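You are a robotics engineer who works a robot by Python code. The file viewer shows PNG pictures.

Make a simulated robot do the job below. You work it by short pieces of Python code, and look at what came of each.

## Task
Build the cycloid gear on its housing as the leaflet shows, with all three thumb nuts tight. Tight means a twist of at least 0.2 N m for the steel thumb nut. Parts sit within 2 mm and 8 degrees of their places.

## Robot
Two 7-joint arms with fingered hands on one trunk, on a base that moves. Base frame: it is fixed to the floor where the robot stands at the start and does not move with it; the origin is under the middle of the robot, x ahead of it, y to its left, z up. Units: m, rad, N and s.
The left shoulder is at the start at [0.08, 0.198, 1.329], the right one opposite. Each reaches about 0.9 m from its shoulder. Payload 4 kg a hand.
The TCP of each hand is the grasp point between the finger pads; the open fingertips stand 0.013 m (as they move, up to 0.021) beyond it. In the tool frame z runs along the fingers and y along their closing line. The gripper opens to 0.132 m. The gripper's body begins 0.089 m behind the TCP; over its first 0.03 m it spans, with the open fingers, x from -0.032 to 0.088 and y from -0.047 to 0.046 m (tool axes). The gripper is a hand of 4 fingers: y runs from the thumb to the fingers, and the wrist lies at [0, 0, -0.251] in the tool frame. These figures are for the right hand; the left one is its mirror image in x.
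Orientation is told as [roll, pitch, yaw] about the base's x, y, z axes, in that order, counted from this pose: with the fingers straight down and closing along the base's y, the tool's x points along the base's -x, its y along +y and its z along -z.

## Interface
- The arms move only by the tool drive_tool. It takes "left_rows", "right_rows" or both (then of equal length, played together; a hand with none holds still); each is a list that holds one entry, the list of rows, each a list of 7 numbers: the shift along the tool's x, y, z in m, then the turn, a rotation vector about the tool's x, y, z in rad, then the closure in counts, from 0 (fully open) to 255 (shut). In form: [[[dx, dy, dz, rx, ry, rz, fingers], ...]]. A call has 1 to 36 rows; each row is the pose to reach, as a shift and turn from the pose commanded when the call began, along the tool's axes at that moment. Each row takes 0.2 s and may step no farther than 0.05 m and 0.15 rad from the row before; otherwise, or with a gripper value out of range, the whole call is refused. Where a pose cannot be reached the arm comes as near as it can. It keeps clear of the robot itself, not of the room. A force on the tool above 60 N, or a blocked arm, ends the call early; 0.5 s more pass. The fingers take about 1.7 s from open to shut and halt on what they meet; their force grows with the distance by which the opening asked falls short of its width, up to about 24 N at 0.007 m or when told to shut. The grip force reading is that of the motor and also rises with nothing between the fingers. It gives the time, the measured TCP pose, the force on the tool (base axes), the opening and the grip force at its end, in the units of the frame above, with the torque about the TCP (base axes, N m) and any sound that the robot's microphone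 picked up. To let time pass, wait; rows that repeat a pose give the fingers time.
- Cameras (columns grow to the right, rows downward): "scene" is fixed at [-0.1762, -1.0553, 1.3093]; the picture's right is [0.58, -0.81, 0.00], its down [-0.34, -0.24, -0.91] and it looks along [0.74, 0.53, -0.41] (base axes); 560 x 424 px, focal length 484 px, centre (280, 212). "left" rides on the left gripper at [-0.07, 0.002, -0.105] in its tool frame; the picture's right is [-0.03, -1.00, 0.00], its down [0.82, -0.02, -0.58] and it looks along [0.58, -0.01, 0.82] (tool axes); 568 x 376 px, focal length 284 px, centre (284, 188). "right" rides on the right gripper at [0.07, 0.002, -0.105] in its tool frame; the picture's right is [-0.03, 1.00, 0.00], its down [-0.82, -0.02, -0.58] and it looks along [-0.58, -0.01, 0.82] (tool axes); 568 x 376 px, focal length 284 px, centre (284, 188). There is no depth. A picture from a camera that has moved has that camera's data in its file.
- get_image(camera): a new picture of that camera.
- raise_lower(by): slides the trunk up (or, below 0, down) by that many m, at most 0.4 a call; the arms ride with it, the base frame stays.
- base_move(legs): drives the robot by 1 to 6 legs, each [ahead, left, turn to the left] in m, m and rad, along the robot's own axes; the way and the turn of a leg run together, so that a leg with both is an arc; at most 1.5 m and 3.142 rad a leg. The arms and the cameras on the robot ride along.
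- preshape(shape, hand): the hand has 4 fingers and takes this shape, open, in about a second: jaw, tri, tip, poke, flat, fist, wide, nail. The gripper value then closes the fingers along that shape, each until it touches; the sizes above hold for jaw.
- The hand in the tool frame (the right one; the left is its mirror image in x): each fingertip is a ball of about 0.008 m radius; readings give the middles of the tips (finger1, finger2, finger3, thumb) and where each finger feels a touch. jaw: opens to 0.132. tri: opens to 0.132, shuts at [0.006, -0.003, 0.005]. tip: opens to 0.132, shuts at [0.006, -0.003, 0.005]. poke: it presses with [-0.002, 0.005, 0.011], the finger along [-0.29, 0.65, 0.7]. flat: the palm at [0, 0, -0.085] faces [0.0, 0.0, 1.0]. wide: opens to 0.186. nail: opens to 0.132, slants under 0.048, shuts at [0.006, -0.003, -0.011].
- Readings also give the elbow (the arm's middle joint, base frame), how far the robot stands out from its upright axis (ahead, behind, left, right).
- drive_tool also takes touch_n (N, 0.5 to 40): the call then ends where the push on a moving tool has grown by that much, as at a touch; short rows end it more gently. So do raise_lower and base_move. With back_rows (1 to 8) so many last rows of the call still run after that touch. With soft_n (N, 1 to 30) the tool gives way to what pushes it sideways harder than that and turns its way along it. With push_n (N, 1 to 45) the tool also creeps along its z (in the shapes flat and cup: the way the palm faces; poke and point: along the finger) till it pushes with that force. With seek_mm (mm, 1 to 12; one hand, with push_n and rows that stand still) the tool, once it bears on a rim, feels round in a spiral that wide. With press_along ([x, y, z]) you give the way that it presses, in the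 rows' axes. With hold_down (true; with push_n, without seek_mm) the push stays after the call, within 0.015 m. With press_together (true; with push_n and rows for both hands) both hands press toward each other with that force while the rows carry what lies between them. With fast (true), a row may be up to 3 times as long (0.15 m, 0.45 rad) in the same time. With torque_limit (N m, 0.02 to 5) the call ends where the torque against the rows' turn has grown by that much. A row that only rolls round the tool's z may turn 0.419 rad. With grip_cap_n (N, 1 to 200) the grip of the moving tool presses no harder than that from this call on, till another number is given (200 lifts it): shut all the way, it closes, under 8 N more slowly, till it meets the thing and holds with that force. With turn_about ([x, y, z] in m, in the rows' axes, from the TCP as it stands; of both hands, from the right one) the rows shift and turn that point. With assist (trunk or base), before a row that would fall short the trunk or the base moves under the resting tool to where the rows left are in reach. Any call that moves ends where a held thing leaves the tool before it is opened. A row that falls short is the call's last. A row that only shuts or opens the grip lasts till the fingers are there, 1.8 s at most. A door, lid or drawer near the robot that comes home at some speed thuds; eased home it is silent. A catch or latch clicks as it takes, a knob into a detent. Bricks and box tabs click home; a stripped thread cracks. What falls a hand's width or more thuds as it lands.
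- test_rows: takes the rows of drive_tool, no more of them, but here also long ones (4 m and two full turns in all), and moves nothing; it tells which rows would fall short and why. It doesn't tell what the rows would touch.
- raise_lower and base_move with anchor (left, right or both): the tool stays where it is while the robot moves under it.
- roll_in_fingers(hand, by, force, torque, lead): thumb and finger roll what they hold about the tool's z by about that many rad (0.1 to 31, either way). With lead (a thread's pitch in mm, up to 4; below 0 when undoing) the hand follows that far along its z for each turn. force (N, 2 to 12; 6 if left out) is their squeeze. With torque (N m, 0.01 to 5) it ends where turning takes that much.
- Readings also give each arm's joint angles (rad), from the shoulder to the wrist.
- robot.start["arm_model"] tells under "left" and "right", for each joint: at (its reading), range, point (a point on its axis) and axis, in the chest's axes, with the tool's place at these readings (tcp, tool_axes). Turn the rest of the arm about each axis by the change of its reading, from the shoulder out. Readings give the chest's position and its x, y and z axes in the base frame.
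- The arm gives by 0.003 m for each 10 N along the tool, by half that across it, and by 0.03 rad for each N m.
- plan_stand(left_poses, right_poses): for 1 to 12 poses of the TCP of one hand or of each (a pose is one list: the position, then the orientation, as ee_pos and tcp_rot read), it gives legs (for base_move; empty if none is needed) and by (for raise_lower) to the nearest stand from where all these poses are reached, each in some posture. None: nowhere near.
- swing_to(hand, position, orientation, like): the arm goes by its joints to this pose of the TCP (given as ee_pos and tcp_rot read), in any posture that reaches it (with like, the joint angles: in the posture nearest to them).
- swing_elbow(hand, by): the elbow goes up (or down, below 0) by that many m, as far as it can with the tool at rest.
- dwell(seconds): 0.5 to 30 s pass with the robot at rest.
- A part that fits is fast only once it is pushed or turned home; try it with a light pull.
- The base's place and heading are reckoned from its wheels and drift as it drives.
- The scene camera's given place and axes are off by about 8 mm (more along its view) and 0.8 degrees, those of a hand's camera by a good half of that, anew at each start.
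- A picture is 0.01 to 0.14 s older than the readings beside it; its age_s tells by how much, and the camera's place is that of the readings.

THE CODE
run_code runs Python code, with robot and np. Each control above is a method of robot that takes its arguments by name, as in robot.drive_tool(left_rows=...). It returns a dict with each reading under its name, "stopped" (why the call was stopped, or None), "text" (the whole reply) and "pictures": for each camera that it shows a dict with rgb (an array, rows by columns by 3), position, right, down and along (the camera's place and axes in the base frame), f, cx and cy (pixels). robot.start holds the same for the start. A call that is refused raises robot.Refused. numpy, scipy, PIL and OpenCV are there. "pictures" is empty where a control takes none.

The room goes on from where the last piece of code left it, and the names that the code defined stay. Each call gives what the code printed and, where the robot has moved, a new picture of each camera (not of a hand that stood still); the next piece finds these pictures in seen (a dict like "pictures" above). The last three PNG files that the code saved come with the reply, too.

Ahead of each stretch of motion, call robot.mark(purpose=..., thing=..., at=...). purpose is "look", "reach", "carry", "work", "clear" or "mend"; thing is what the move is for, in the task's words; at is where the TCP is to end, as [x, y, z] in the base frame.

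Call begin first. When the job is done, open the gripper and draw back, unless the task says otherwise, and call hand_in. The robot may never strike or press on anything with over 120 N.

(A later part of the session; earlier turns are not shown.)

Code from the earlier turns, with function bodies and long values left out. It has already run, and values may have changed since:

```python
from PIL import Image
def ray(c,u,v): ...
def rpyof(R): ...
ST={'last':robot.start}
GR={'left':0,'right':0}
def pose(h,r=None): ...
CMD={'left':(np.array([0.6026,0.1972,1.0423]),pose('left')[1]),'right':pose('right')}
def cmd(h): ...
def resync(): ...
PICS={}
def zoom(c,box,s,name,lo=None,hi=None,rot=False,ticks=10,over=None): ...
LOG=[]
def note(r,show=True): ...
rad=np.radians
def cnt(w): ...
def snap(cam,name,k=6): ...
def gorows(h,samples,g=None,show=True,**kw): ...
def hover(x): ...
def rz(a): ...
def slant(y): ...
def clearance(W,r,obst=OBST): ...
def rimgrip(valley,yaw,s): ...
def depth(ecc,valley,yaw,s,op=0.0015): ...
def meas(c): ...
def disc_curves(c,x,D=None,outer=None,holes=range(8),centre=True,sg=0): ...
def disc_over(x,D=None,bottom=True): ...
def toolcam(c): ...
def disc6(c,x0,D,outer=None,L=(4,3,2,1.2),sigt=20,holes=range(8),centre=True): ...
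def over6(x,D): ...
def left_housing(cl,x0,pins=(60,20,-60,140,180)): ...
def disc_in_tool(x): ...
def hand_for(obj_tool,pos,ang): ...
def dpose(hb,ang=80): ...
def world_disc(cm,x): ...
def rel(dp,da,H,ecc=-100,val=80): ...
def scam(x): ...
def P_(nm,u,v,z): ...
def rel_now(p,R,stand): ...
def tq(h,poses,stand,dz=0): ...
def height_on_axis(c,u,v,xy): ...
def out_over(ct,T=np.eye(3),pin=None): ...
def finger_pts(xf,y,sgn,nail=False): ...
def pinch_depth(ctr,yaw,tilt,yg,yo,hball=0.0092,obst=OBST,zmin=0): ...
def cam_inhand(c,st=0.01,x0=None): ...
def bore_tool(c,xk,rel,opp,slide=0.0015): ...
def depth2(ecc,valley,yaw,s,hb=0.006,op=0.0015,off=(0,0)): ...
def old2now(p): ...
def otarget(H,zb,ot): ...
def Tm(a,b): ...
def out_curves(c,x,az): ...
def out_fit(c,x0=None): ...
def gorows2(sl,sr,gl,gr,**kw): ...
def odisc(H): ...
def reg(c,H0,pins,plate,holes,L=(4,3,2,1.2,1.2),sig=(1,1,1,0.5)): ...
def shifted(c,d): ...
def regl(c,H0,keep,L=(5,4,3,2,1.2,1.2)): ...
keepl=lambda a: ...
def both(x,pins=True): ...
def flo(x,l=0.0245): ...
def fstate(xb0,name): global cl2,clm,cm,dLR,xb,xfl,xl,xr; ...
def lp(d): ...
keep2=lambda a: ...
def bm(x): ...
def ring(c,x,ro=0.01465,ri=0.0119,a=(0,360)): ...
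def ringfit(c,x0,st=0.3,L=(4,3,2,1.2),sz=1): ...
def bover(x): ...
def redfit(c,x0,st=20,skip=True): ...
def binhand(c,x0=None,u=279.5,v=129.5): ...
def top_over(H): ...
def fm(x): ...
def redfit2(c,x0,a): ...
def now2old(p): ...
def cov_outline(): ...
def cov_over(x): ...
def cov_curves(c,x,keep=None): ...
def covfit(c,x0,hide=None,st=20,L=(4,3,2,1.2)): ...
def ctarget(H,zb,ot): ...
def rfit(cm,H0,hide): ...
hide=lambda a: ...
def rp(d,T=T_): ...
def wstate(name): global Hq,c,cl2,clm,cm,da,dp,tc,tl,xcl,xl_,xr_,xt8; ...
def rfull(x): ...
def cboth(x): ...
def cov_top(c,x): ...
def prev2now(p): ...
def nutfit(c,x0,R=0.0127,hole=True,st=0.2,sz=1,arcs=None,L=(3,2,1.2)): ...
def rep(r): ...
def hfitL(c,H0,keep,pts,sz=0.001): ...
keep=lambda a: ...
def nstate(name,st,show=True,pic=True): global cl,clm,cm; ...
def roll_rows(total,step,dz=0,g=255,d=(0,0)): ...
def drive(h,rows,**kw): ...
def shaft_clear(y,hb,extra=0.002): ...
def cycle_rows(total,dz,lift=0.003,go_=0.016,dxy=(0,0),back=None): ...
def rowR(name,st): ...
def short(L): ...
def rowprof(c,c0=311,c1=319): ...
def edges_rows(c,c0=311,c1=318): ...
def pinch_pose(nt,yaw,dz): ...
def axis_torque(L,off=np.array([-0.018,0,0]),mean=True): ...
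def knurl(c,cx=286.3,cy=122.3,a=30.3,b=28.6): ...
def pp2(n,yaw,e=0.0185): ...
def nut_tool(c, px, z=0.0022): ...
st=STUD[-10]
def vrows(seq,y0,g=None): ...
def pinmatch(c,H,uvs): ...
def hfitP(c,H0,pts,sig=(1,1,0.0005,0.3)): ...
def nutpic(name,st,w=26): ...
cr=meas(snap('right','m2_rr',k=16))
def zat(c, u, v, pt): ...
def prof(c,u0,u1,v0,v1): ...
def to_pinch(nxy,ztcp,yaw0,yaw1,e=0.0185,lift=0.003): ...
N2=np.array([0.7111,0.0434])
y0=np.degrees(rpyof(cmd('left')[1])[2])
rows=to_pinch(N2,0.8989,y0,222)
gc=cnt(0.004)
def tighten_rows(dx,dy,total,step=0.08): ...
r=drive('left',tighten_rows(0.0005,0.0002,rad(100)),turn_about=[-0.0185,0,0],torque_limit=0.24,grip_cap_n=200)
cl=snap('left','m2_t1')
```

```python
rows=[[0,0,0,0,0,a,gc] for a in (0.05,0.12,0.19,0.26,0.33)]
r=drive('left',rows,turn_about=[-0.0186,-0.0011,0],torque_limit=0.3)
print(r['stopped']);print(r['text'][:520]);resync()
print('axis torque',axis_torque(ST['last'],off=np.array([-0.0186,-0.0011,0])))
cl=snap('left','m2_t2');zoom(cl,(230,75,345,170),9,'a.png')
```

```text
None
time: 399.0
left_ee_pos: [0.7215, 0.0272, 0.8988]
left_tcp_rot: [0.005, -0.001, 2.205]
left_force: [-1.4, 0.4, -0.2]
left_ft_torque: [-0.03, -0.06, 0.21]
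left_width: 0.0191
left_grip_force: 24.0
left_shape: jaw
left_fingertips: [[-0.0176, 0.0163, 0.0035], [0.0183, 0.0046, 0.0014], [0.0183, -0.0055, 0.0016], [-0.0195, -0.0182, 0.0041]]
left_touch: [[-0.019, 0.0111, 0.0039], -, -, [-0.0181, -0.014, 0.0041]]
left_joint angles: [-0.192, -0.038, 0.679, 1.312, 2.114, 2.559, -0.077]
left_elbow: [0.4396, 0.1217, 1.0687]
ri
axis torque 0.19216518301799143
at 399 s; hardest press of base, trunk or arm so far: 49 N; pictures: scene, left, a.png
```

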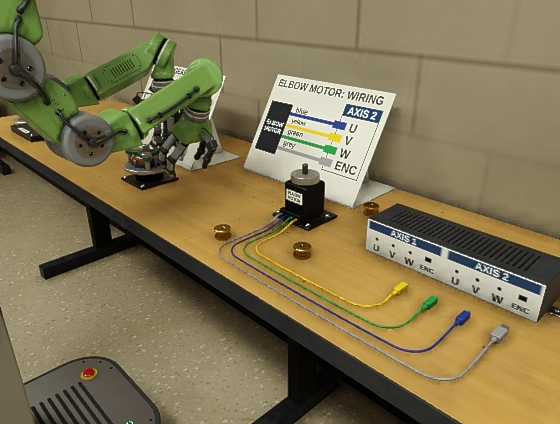

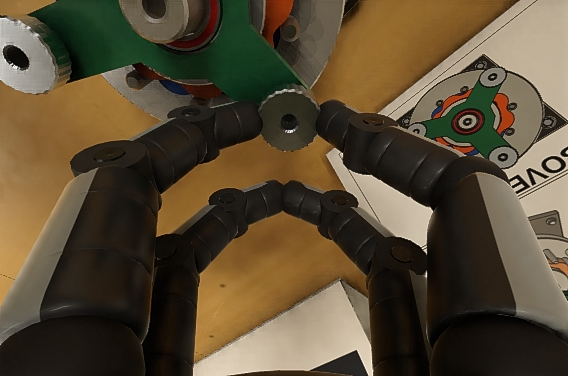

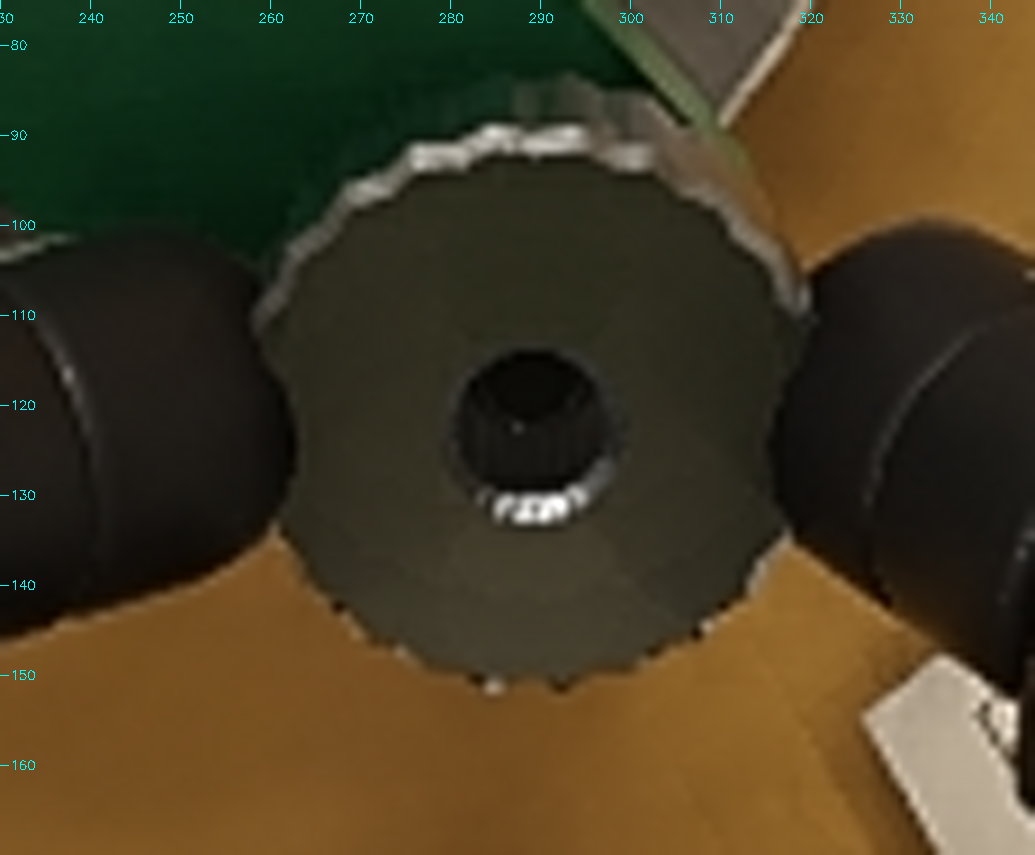

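```python
r=robot.test_rows(left_rows=[[[0,0,0,0,0,0,gc]]]);print(r.keys());print(r['text'][:300])
print([m for m in dir(robot) if not m.startswith('_')])
```

```text
dict_keys(['stopped', 'text', 'every row is in reach', 'left fingertips at the last pose, as now bent (base frame)', 'pictures'])
every row is in reach
left fingertips at the last pose, as now bent (base frame): [[0.697, 0.032, 0.895], [0.727, 0.01, 0.897], [0.736, 0.016, 0.898], [0.725, 0.054, 0.895]]
['Refused', 'start']
at 399 s; hardest press of base, trunk or arm so far: 49 N; pictures: scene
```

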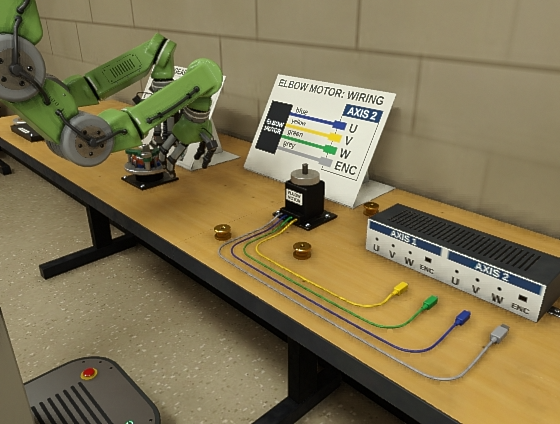

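```python
for k in range(4):
    r=note(robot.dwell(seconds=0.5),False);L=ST['last']
    print(L['time'],L['left_force'],L.get('left_mean force'),L['left_ft_torque'],round(axis_torque(L,off=np.array([-0.0186,-0.0011,0])),3),L['left_grip_force'])
print(r['text'][:700])
```

```text
399.5 [-1.4, 1.3, 0.2] [-1.62, 1.11, 0.07] [0.02, -0.04, 0.15] 0.136 24.0
400.0 [-2.4, 0.7, -0.4] [-1.91, 1.53, 0.31] [0.01, -0.04, 0.17] 0.156 23.9
400.5 [-1.1, 1.2, 0.6] [-2.03, 1.24, -0.06] [-0.01, -0.02, 0.13] 0.111 23.6
401.0 [-3.0, 1.2, 0.6] [-2.08, 1.41, 0.12] [0.0, -0.03, 0.13] 0.112 23.7
time: 401.0
left_ee_pos: [0.7215, 0.0272, 0.8988]
left_tcp_rot: [0.005, -0.001, 2.203]
left_force: [-3.0, 1.2, 0.6]
left_mean force: [-2.08, 1.41, 0.12]
left_ft_torque: [0.0, -0.03, 0.13]
left_width: 0.0191
left_grip_force: 23.7
left_shape: jaw
left_fingertips: [[-0.0176, 0.0163, 0.0035], [0.0183, 0.0046, 0.0014], [0.0183, -0.0055, 0.0016], [-0.0195, -0.0182, 0.0041]]
left_touch: [[-0.0181, 0.0117, 0.0039], -, -, [-0.0194, -0.0134, 0.0034]]
left_joint angles: [-0.192, -0.038, 0.679, 1.312, 2.114, 2.559, -0.079]
left_elbow: [0.4396, 0.1217, 1.0687]
right_ee_pos: [0.6286, -0.1493, 0.8991]
right_tcp_rot: [-0.002, -0.441, 1.45]
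right_force: [-0.4, -0.4, 0.2]
right_mean force: [0.04, 0.13, 0.01]
at 401 s; hardest press of base, trunk or arm so far: 49 N; pictures: scene
```

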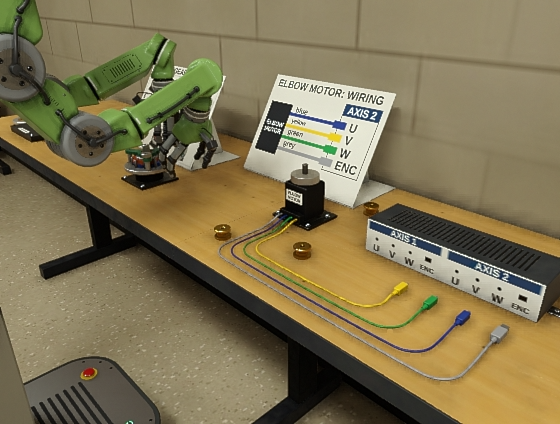

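```python
for L in LOG[-22:]:
    if L['left_grip_force']>15: print(L['time'],L['left_width'],L['left_grip_force'],np.round(np.array(L['left_fingertips'])[:,1]*1000,1))
g2=cnt(0.013)
r=drive('left',[[0,0,0,0,0,0,g2]]*4);L=ST['last']
print(L['time'],L['left_width'],L['left_grip_force'],L['left_fingertips'],L.get('left_touch'),L.get('left_mean force'),L['left_ft_torque'])
cl=snap('left','m2_t3');zoom(cl,(200,60,370,230),6,'a.png')
```

```text
314.8 0.0174 24.1 [ 17.3   3.9  -4.6 -18.7]
318.9 0.0168 23.8 [ 17.3   5.9  -5.  -18.7]
320.8 0.0167 24.2 [ 16.3   5.9  -5.  -18.7]
326.1 0.0199 18.0 [ 15.3   7.2  -8.  -21.6]
330.1 0.0162 23.8 [ 11.7   3.7  -4.9 -15.3]
397.1 0.0191 24.1 [ 16.3   4.6  -5.5 -18.2]
399.0 0.0191 24.0 [ 16.3   4.6  -5.5 -18.2]
399.5 0.0191 24.0 [ 16.3   4.6  -5.5 -18.2]
400.0 0.0191 23.9 [ 16.3   4.6  -5.5 -18.2]
400.5 0.0191 23.6 [ 16.3   4.6  -5.5 -18.2]
401.0 0.0191 23.7 [ 16.3   4.6  -5.5 -18.2]
402.3 0.0186 20.1 [[-0.0176, 0.0163, 0.0035], [0.0183, 0.0046, 0.0014], [0.0173, -0.0053, 0.0022], [-0.0179, -0.0193, 0.0054]] [[-0.0188, 0.0113, 0.0043], None, None, [-0.0189, -0.0141, 0.0043]] [-3.16, 1.34, 0.04] [0.06, 0.0, 0.13]
at 402 s; hardest press of base, trunk or arm so far: 49 N; pictures: scene, a.png
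```

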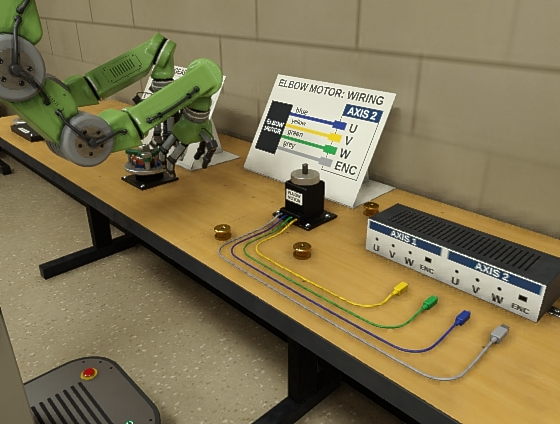

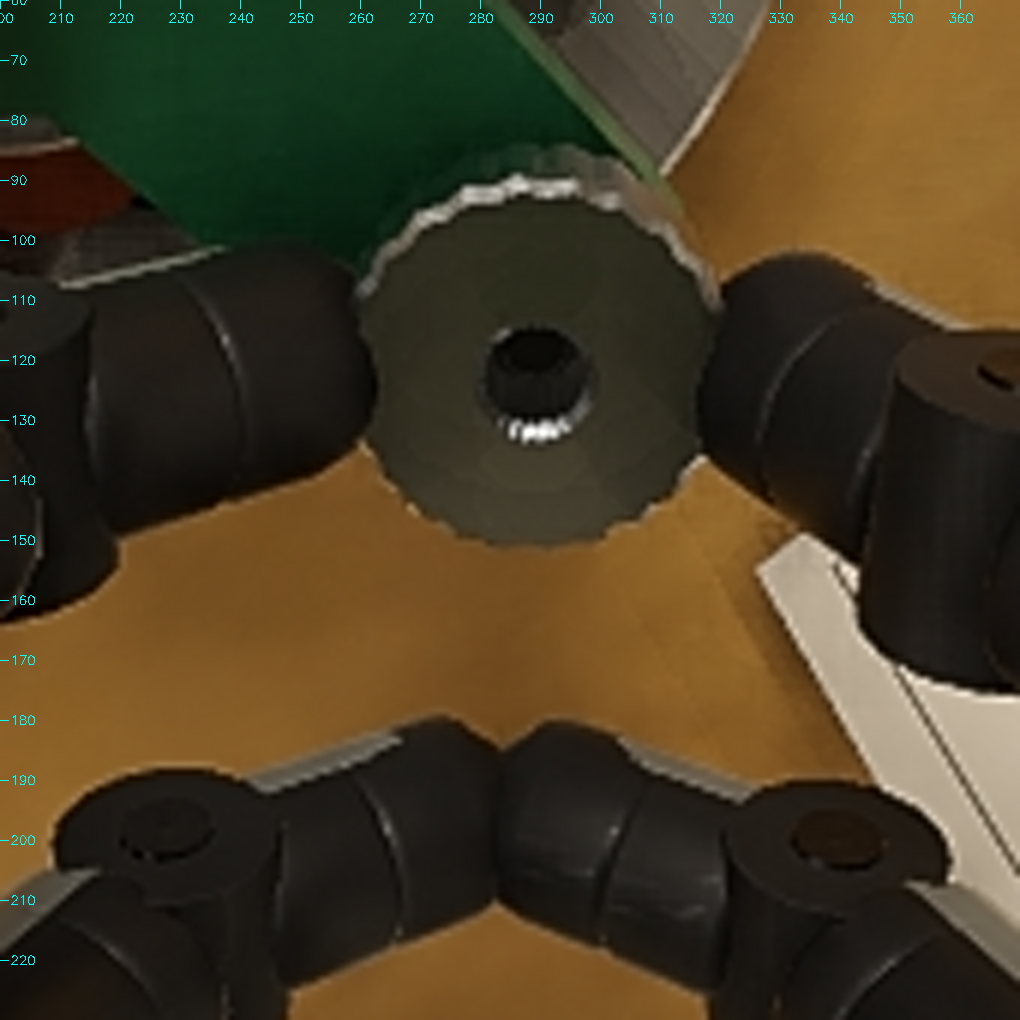

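```python
rows=[[-0.0015,0,0,0,0,0,255]]*2+[[-0.0015,0,0,0,0,a,255] for a in (0.07,0.19,0.3)]
r=drive('left',rows,turn_about=[-0.0186,-0.0011,0],torque_limit=0.16)
print(r['stopped']);print(r['text'][:560]);resync()
print('axis torque',axis_torque(ST['last'],off=np.array([-0.0186,-0.0011,0])))
cl=snap('left','m2_t4');zoom(cl,(230,75,345,170),9,'a.png')
```

```text
None
time: 403.8
left_ee_pos: [0.7151, 0.0238, 0.8982]
left_tcp_rot: [0.004, 0.002, 1.901]
left_force: [0.5, -5.7, 0.0]
left_ft_torque: [-0.05, -0.05, 0.14]
left_width: 0.0183
left_grip_force: 23.9
left_shape: jaw
left_fingertips: [[-0.0182, 0.0151, 0.0035], [0.0183, 0.0046, 0.0014], [0.0173, -0.0053, 0.0022], [-0.0179, -0.0193, 0.0054]]
left_touch: [[-0.0194, 0.0114, 0.0042], -, -, [-0.0195, -0.0141, 0.0046]]
left_joint angles: [-0.201, -0.084, 0.74, 1.292, 2.131, 2.538, -0.354]
left_elbow: [0.4331, 0.1201, 1.0724]
right_ee_pos: [0.629, -0.1502, 0.8988]
righ
axis torque 0.12053172593894114
at 404 s; hardest press of base, trunk or arm so far: 49 N; pictures: scene, left, a.png
```

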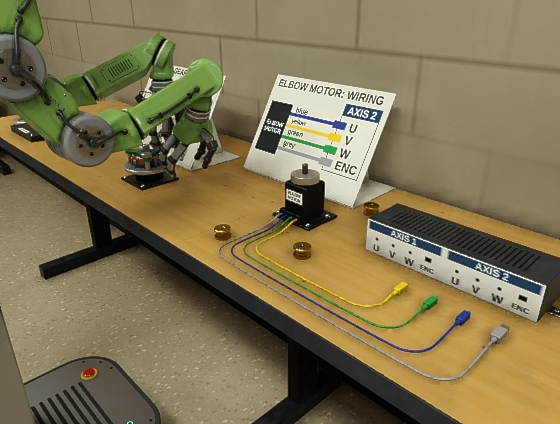

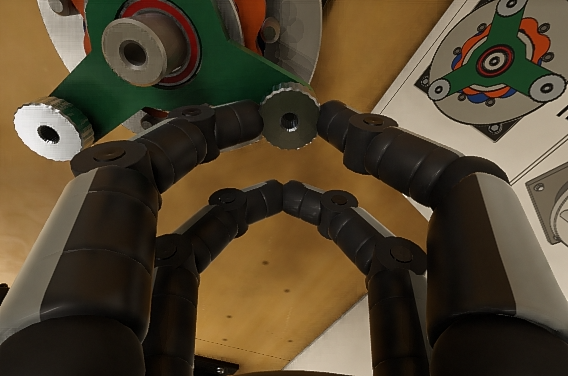

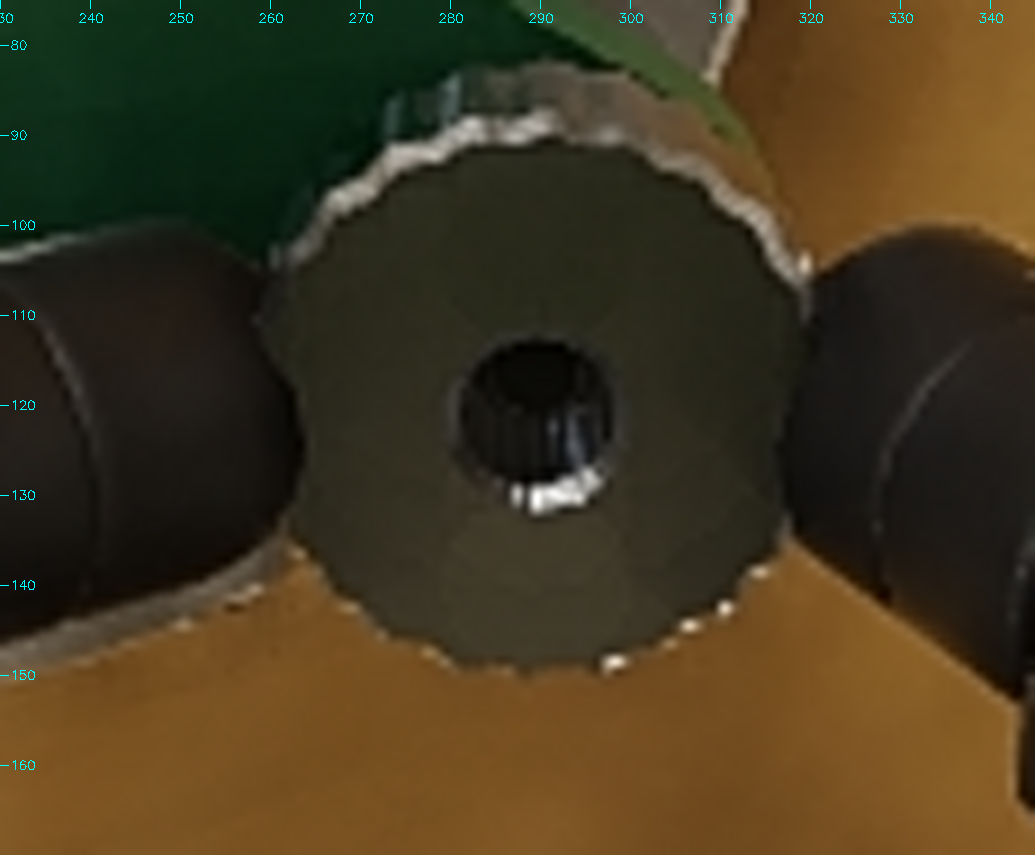

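```python
p0,R0=pose('left');CMD['left']=(p0+R0@np.array([-0.0015,0,0]),R0)
p0,R0=cmd('left');y0=np.degrees(rpyof(R0)[2]);print(p0,y0)
robot.mark(purpose='work',thing='thumb nut 2 (tighten)',at=[float(v) for v in pp2([N2[0],N2[1],0.9045],195)[0]])
go_=cnt(0.032)
ys=[y0,y0+7,y0+15]+list(np.linspace(y0+15,195,10)[1:]);zs=[p0[2],0.901,0.903]+[0.9045]*9
sm=[(p0,R0)]+[pp2([N2[0]+0.0004,N2[1]+0.0004,z],y) for y,z in zip(ys[1:],zs[1:])]
r=gorows('left',sm,go_,show=False);short(ST['last']);print(cmd('left')[0])
cl=snap('left','m2_e0');zoom(cl,(230,75,345,170),9,'a.png')
Image.fromarray(nutpic('m2_er',st,40)).save('c.png')
```

```text
[0.7146 0.0252 0.8982] 108.91927685436951
407.9 None [0.7306, 0.05, 0.9054] [  -0.3   -0.3 -164.7] [-0.6, 0.0, -0.9] [-0.02, -0.02, -0.02] 0.1 []
[0.7294 0.0486 0.9045]
at 408 s; hardest press of base, trunk or arm so far: 49 N; pictures: scene, left, a.png, c.png
```

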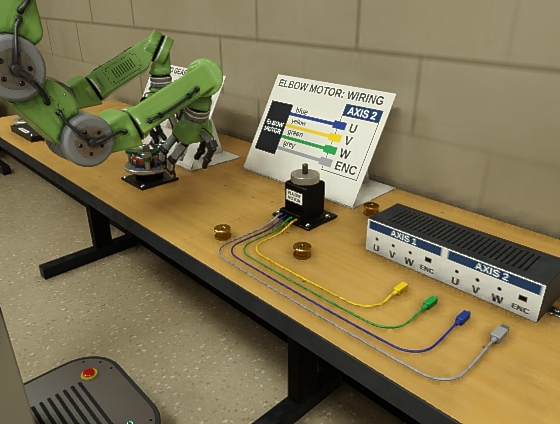

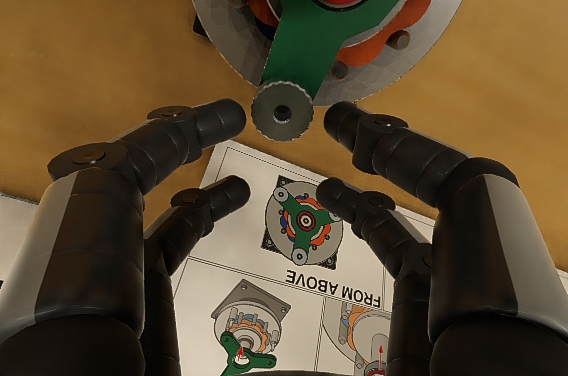

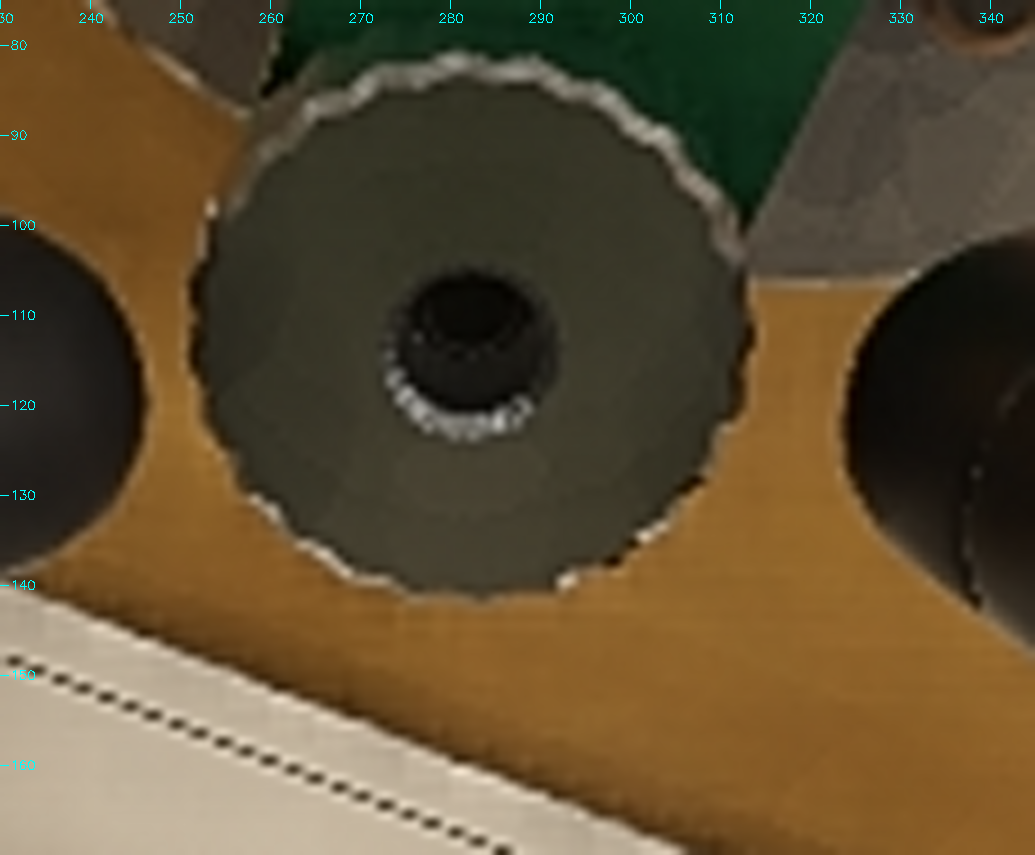

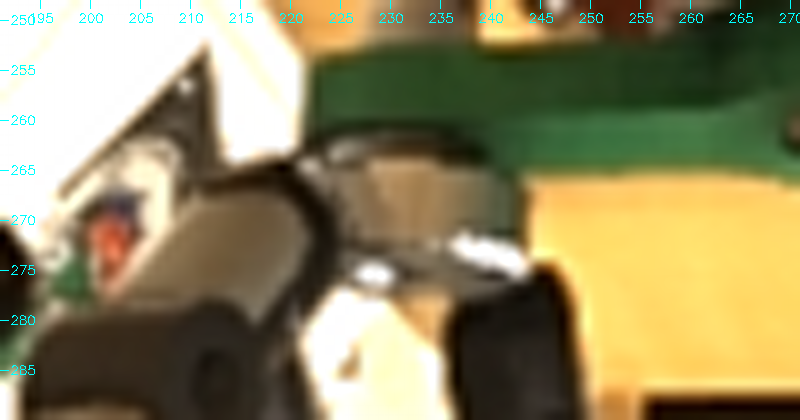

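```python
d=[-0.002,0.001,0.0007]
rows=[d+[0,0,0,go_],d+[0,0,0,255],[d[0],d[1],d[2]+0.001,0,0,0,255],[d[0],d[1],d[2]+0.002,0,0,0,255]]
r=drive('left',rows);L=ST['last']
def gs(L): print(L['time'],L['stopped'] and L['stopped'][:80],L['left_ee_pos'],round(np.degrees(L['left_tcp_rot'][2]),1),'w',L['left_width'],L['left_grip_force'],'\n tips',L['left_fingertips'],'\n touch',L.get('left_touch'),'\n F',L['left_force'],L.get('left_mean force'),'T',L['left_ft_torque'])
gs(L)
cl=snap('left','m2_e1');zoom(cl,(230,75,345,170),9,'a.png')
Image.fromarray(nutpic('m2_er1',st,40)).save('c.png')
```

```text
409.5 None [0.7272, 0.0488, 0.9043] -165.0 w 0.0154 12.8 
 tips [[-0.0185, 0.0215, 0.0041], [0.0175, 0.0062, 0.0059], [0.0174, -0.0087, 0.0065], [-0.0179, -0.0196, 0.0047]] 
 touch [None, None, None, [-0.0187, -0.0133, 0.0056]] 
 F [-0.2, 0.6, 0.9] None T [0.0, 0.02, -0.02]
at 410 s; hardest press of base, trunk or arm so far: 49 N; pictures: scene, left, a.png, c.png
```

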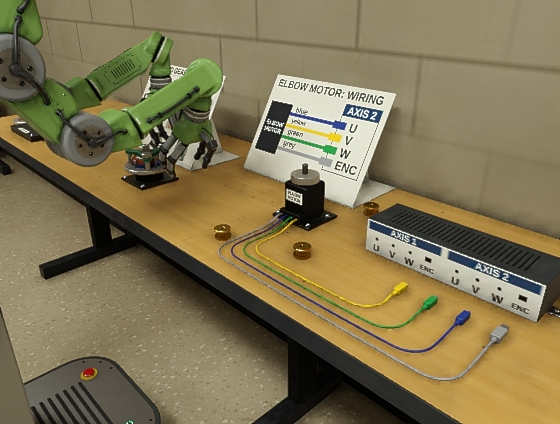

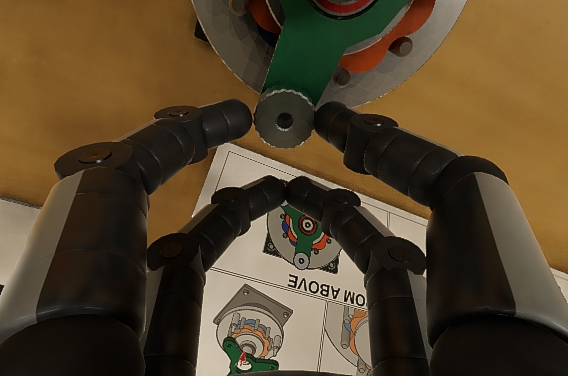

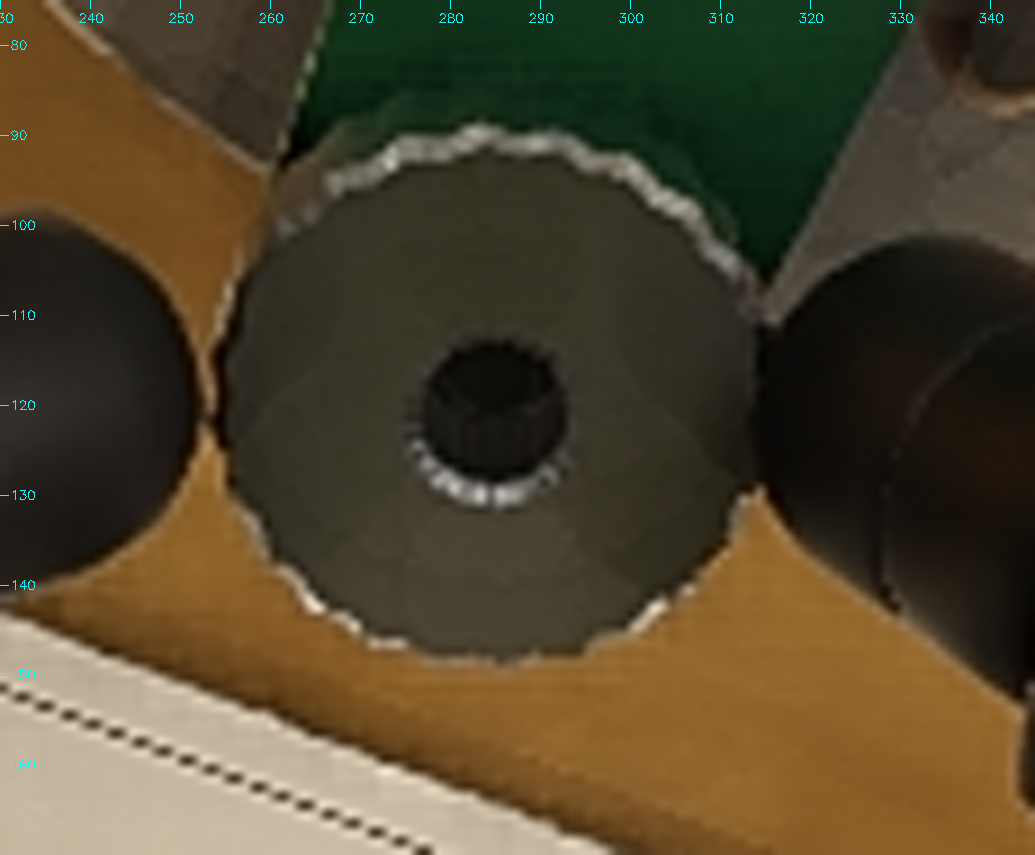

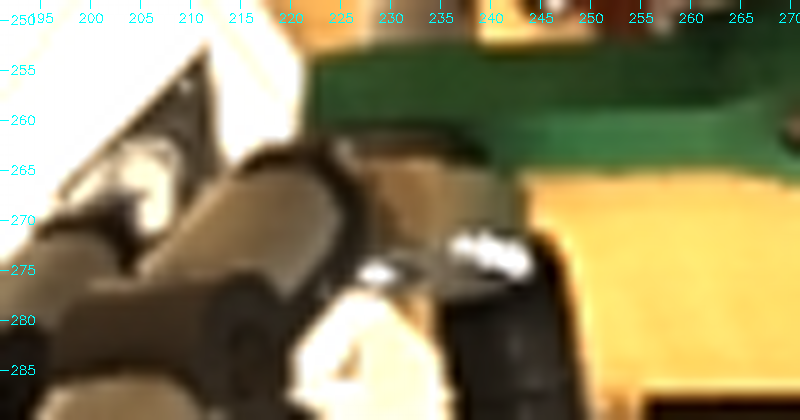

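```python
cl=snap('left','m2_e1b');zoom(cl,(230,75,345,170),9,'a.png')
Image.fromarray(nutpic('m2_er1b',st,40)).save('c.png')
print(robot.test_rows(left_rows=[[[0,0,0,0,0,0,255]]])['text'])
```

```text
every row is in reach
left fingertips at the last pose, as now bent (base frame): [[0.716, 0.023, 0.898], [0.747, 0.047, 0.898], [0.743, 0.061, 0.898], [0.706, 0.062, 0.898]]
at 410 s; hardest press of base, trunk or arm so far: 49 N; pictures: scene, a.png, c.png
```

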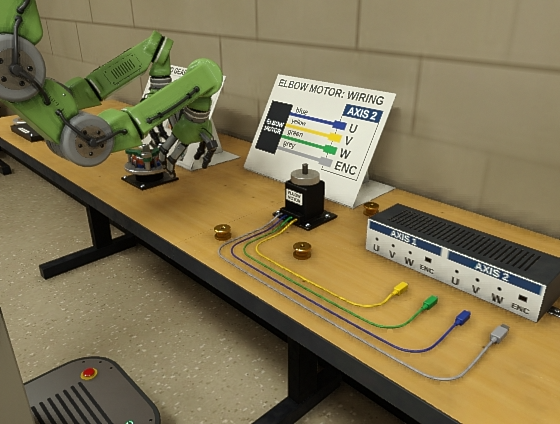

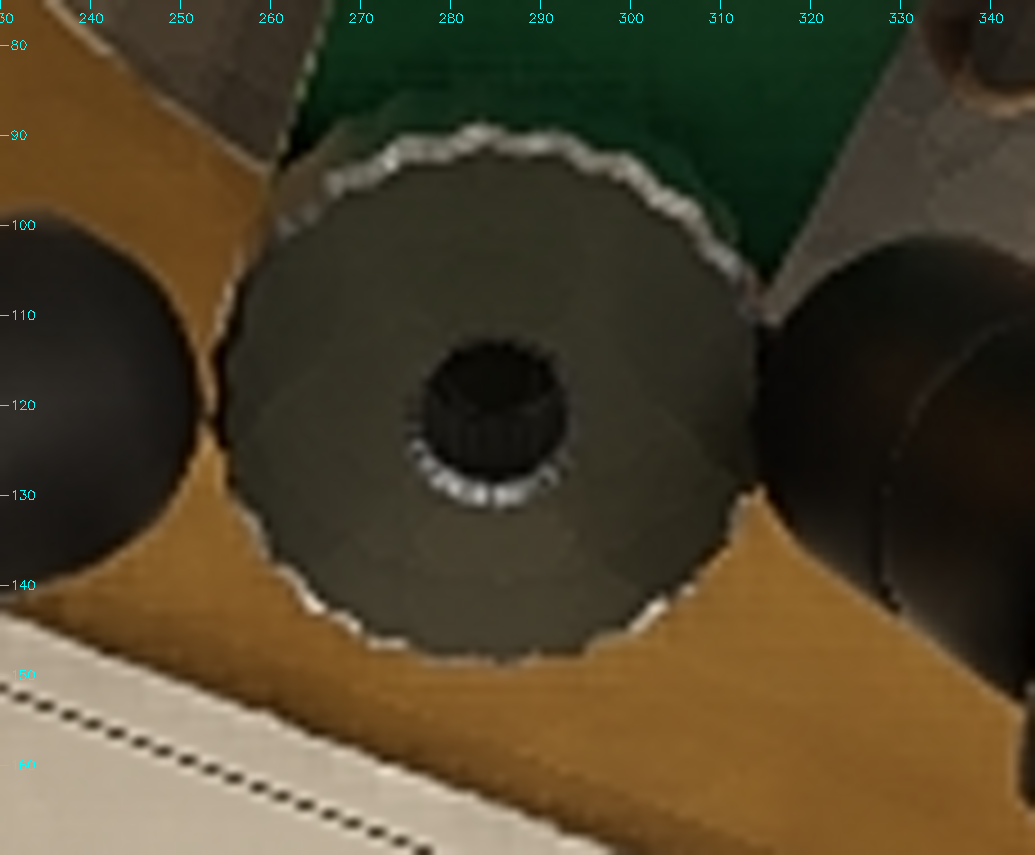

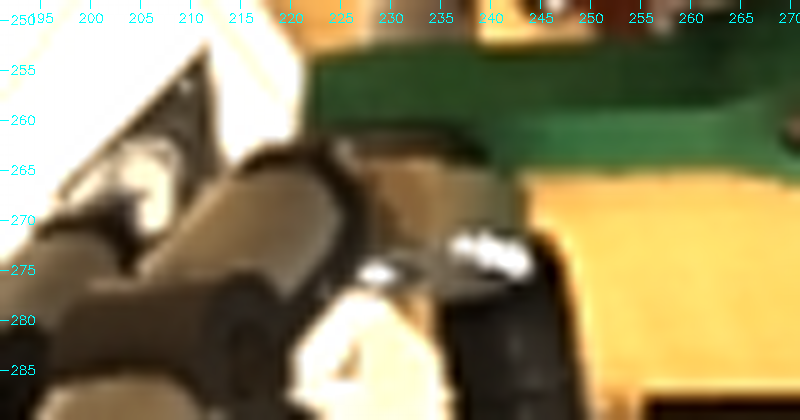

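```python
rows=[[0,0,-0.0025,0,0,0,255],[0,0,-0.0042,0,0,0,255],[0,0,-0.0042,0,0,0,255],[0,0,-0.0042,0,0,0,255]]
r=drive('left',rows,grip_cap_n=4);gs(ST['last'])
cl=snap('left','m2_e2');zoom(cl,(230,75,345,170),9,'a.png')
Image.fromarray(nutpic('m2_er2',st,40)).save('c.png')
```

```text
410.9 None [0.7268, 0.0476, 0.9072] -165.0 w 0.0134 4.3 
 tips [[-0.0181, 0.0136, 0.0028], [0.0181, 0.0052, 0.0036], [0.0187, -0.0066, 0.004], [-0.0185, -0.0115, 0.0026]] 
 touch [[-0.0166, 0.0113, 0.01], None, None, [-0.0183, -0.0123, 0.0105]] 
 F [1.2, -1.2, 2.5] [1.62, -1.39, 1.55] T [0.02, 0.0, 0.04]
at 411 s; hardest press of base, trunk or arm so far: 49 N; pictures: scene, left, a.png, c.png
```

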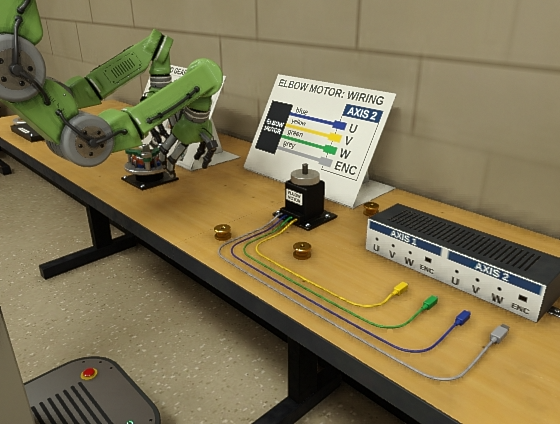

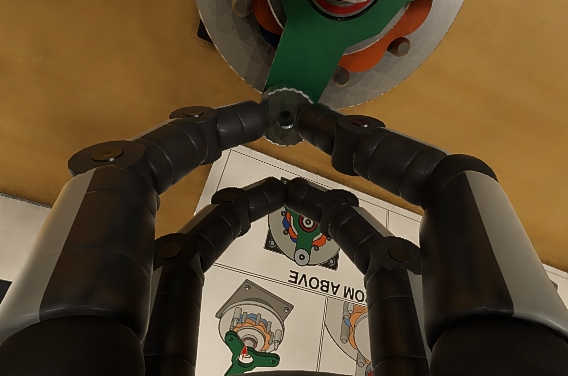

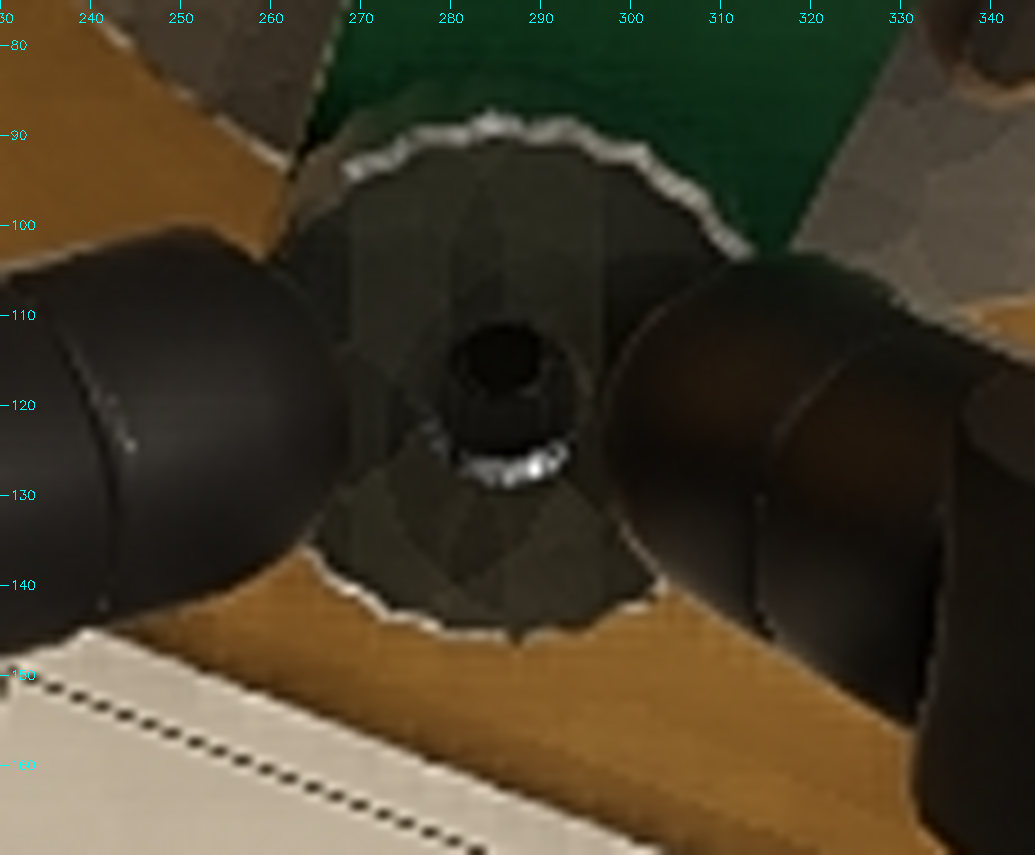

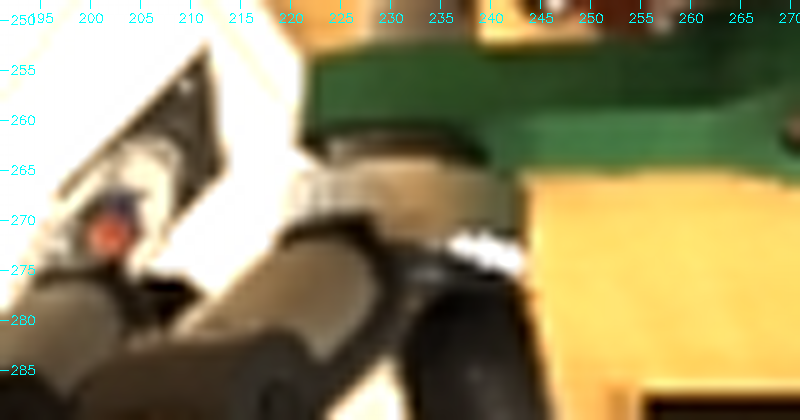

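```python
rows=[[0,0,z,0,0,0,255] for z in (0.002,0.004,0.006,0.007,0.007,0.007)]
r=drive('left',rows,touch_n=22);gs(ST['last'])
cl=snap('left','m2_e3');zoom(cl,(230,75,345,170),9,'a.png')
Image.fromarray(nutpic('m2_er3',st,40)).save('c.png')
```

```text
412.2 None [0.727, 0.0478, 0.9069] -165.1 w 0.012 4.0 
 tips [[-0.0177, 0.015, 0.0034], [0.018, 0.0052, 0.0044], [0.0179, -0.0062, 0.0052], [-0.0185, -0.0115, 0.0026]] 
 touch [[-0.018, 0.0117, 0.0101], None, None, [-0.0179, -0.0116, 0.0095]] 
 F [-4.6, 1.7, 19.1] [-3.59, 1.62, 19.18] T [0.06, 0.4, -0.06]
at 412 s; hardest press of base, trunk or arm so far: 49 N; pictures: scene, a.png, c.png
```

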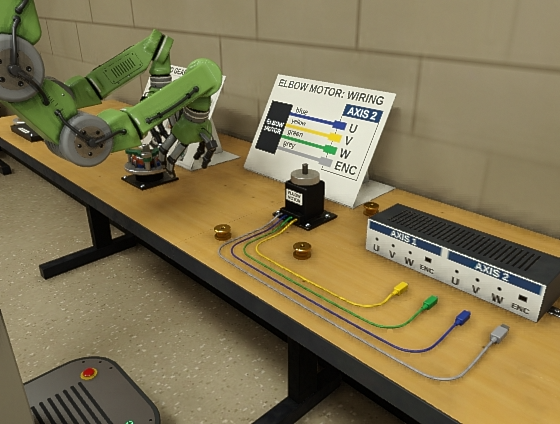

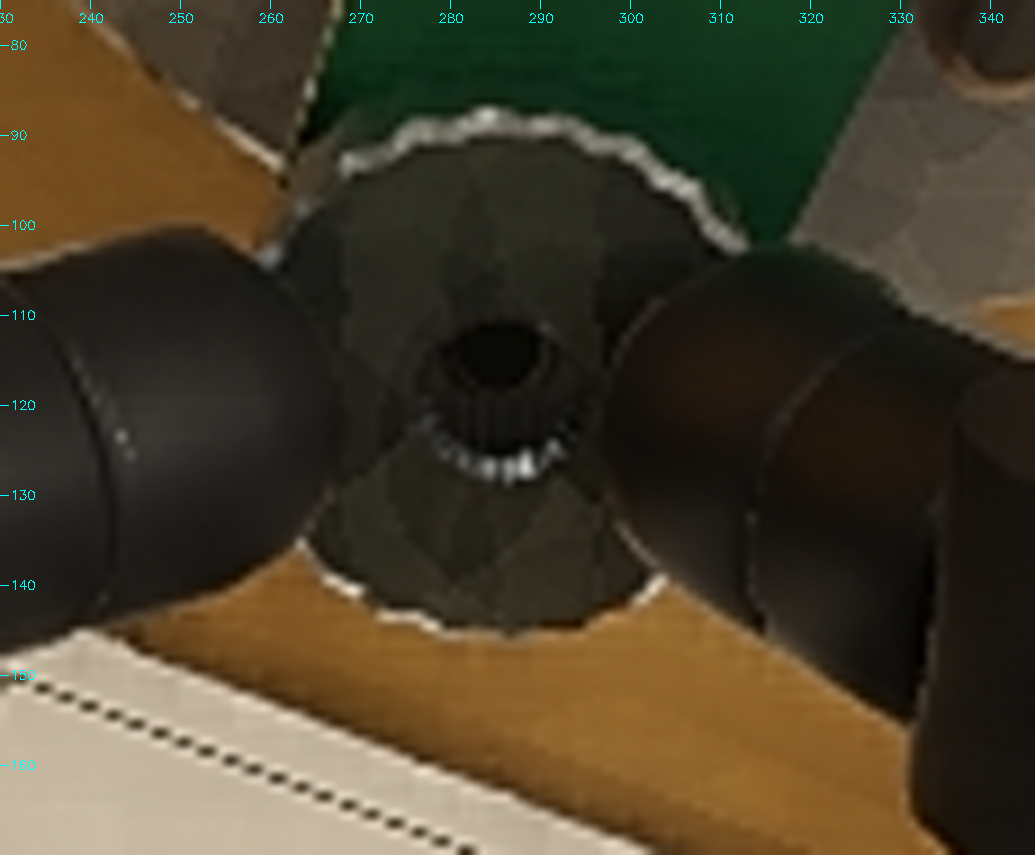

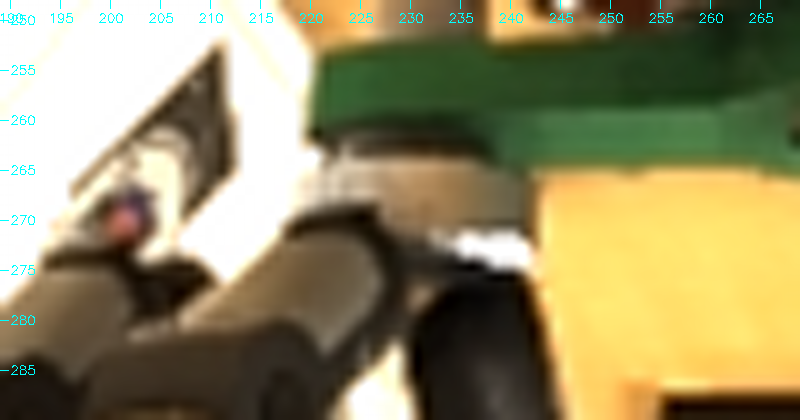

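```python
rows=[[-0.0015*f,-0.0013*f,0.0075*f,0,0,0,255] for f in (0.35,0.7,1,1,1)]
r=drive('left',rows,grip_cap_n=10);gs(ST['last'])
print('axis torque',axis_torque(ST['last'],off=np.array([-0.018,0,0])))
cl=snap('left','m2_e4');zoom(cl,(230,75,345,170),9,'a.png')
```

```text
413.3 None [0.728, 0.0487, 0.9072] -165.1 w 0.0145 10.4 
 tips [[-0.0177, 0.015, 0.0034], [0.0176, 0.0041, 0.0043], [0.0179, -0.0062, 0.0052], [-0.0175, -0.0114, 0.0022]] 
 touch [[-0.017, 0.0121, 0.0091], None, None, [-0.0175, -0.0127, 0.0085]] 
 F [-2.5, 2.5, 33.2] [-2.42, 2.41, 33.48] T [0.03, 0.64, -0.07]
axis torque -0.016861669397551834
at 413 s; hardest press of base, trunk or arm so far: 49 N; pictures: scene, a.png
```

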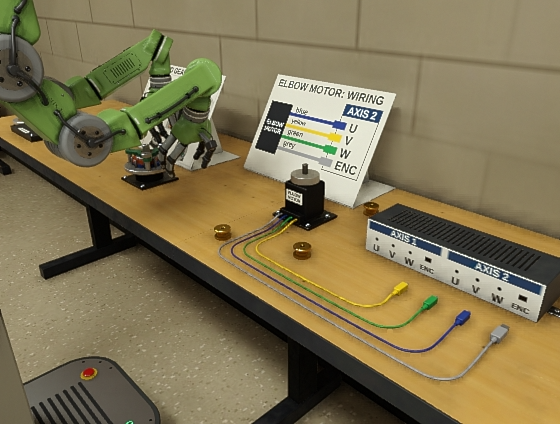

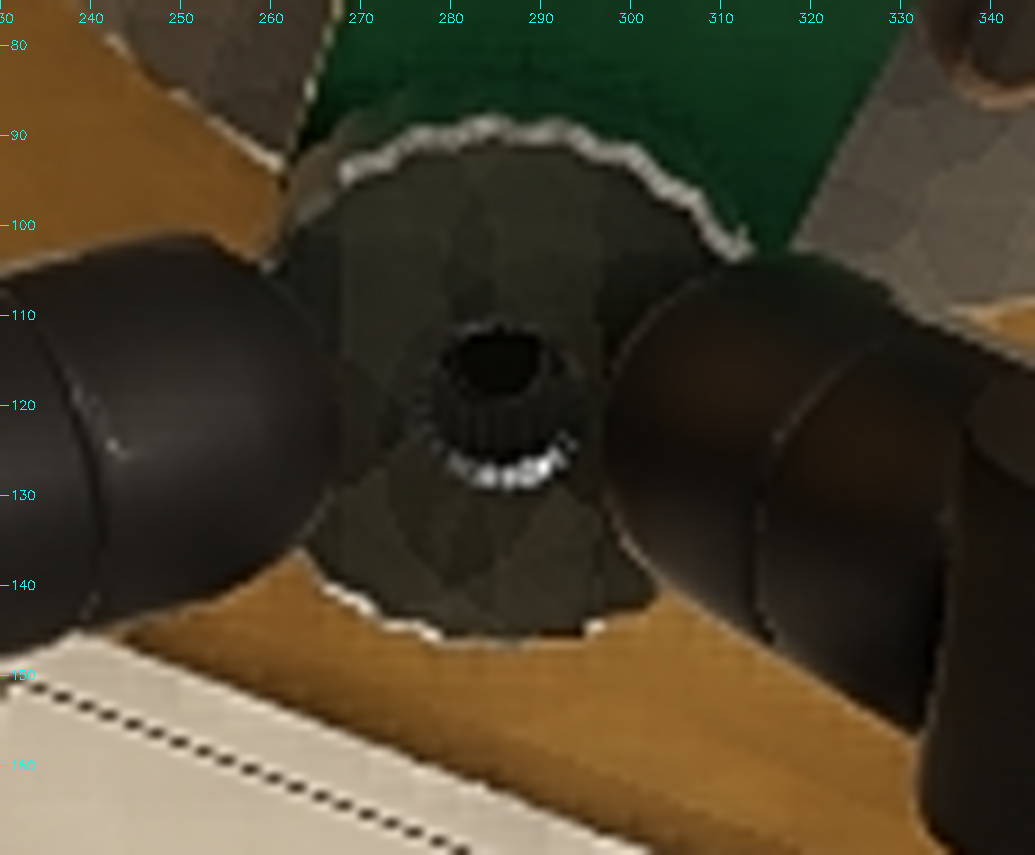

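```python
rows=[[0,-0.0004,0.002,0,0,a,255] for a in (0.04,0.11,0.18,0.25,0.32,0.39)]
r=drive('left',rows,turn_about=[-0.018,0,0],torque_limit=0.36);gs(ST['last'])
print('axis torque',axis_torque(ST['last'],off=np.array([-0.018,0,0])))
cl=snap('left','m2_e5');zoom(cl,(230,75,345,170),9,'a.png')
```

```text
415.8 None [0.7277, 0.0413, 0.9052] 173.2 w 0.0145 9.7 
 tips [[-0.0181, 0.0154, 0.0016], [0.0176, 0.0041, 0.0043], [0.0179, -0.0062, 0.0052], [-0.0212, -0.0114, 0.002]] 
 touch [[-0.0174, 0.0125, 0.0093], None, None, [-0.0189, -0.0121, 0.0092]] 
 F [-6.2, 3.9, 37.8] None T [0.3, 0.74, 0.31]
axis torque 0.36650227921098677
at 416 s; hardest press of base, trunk or arm so far: 49 N; pictures: scene, left, a.png
```

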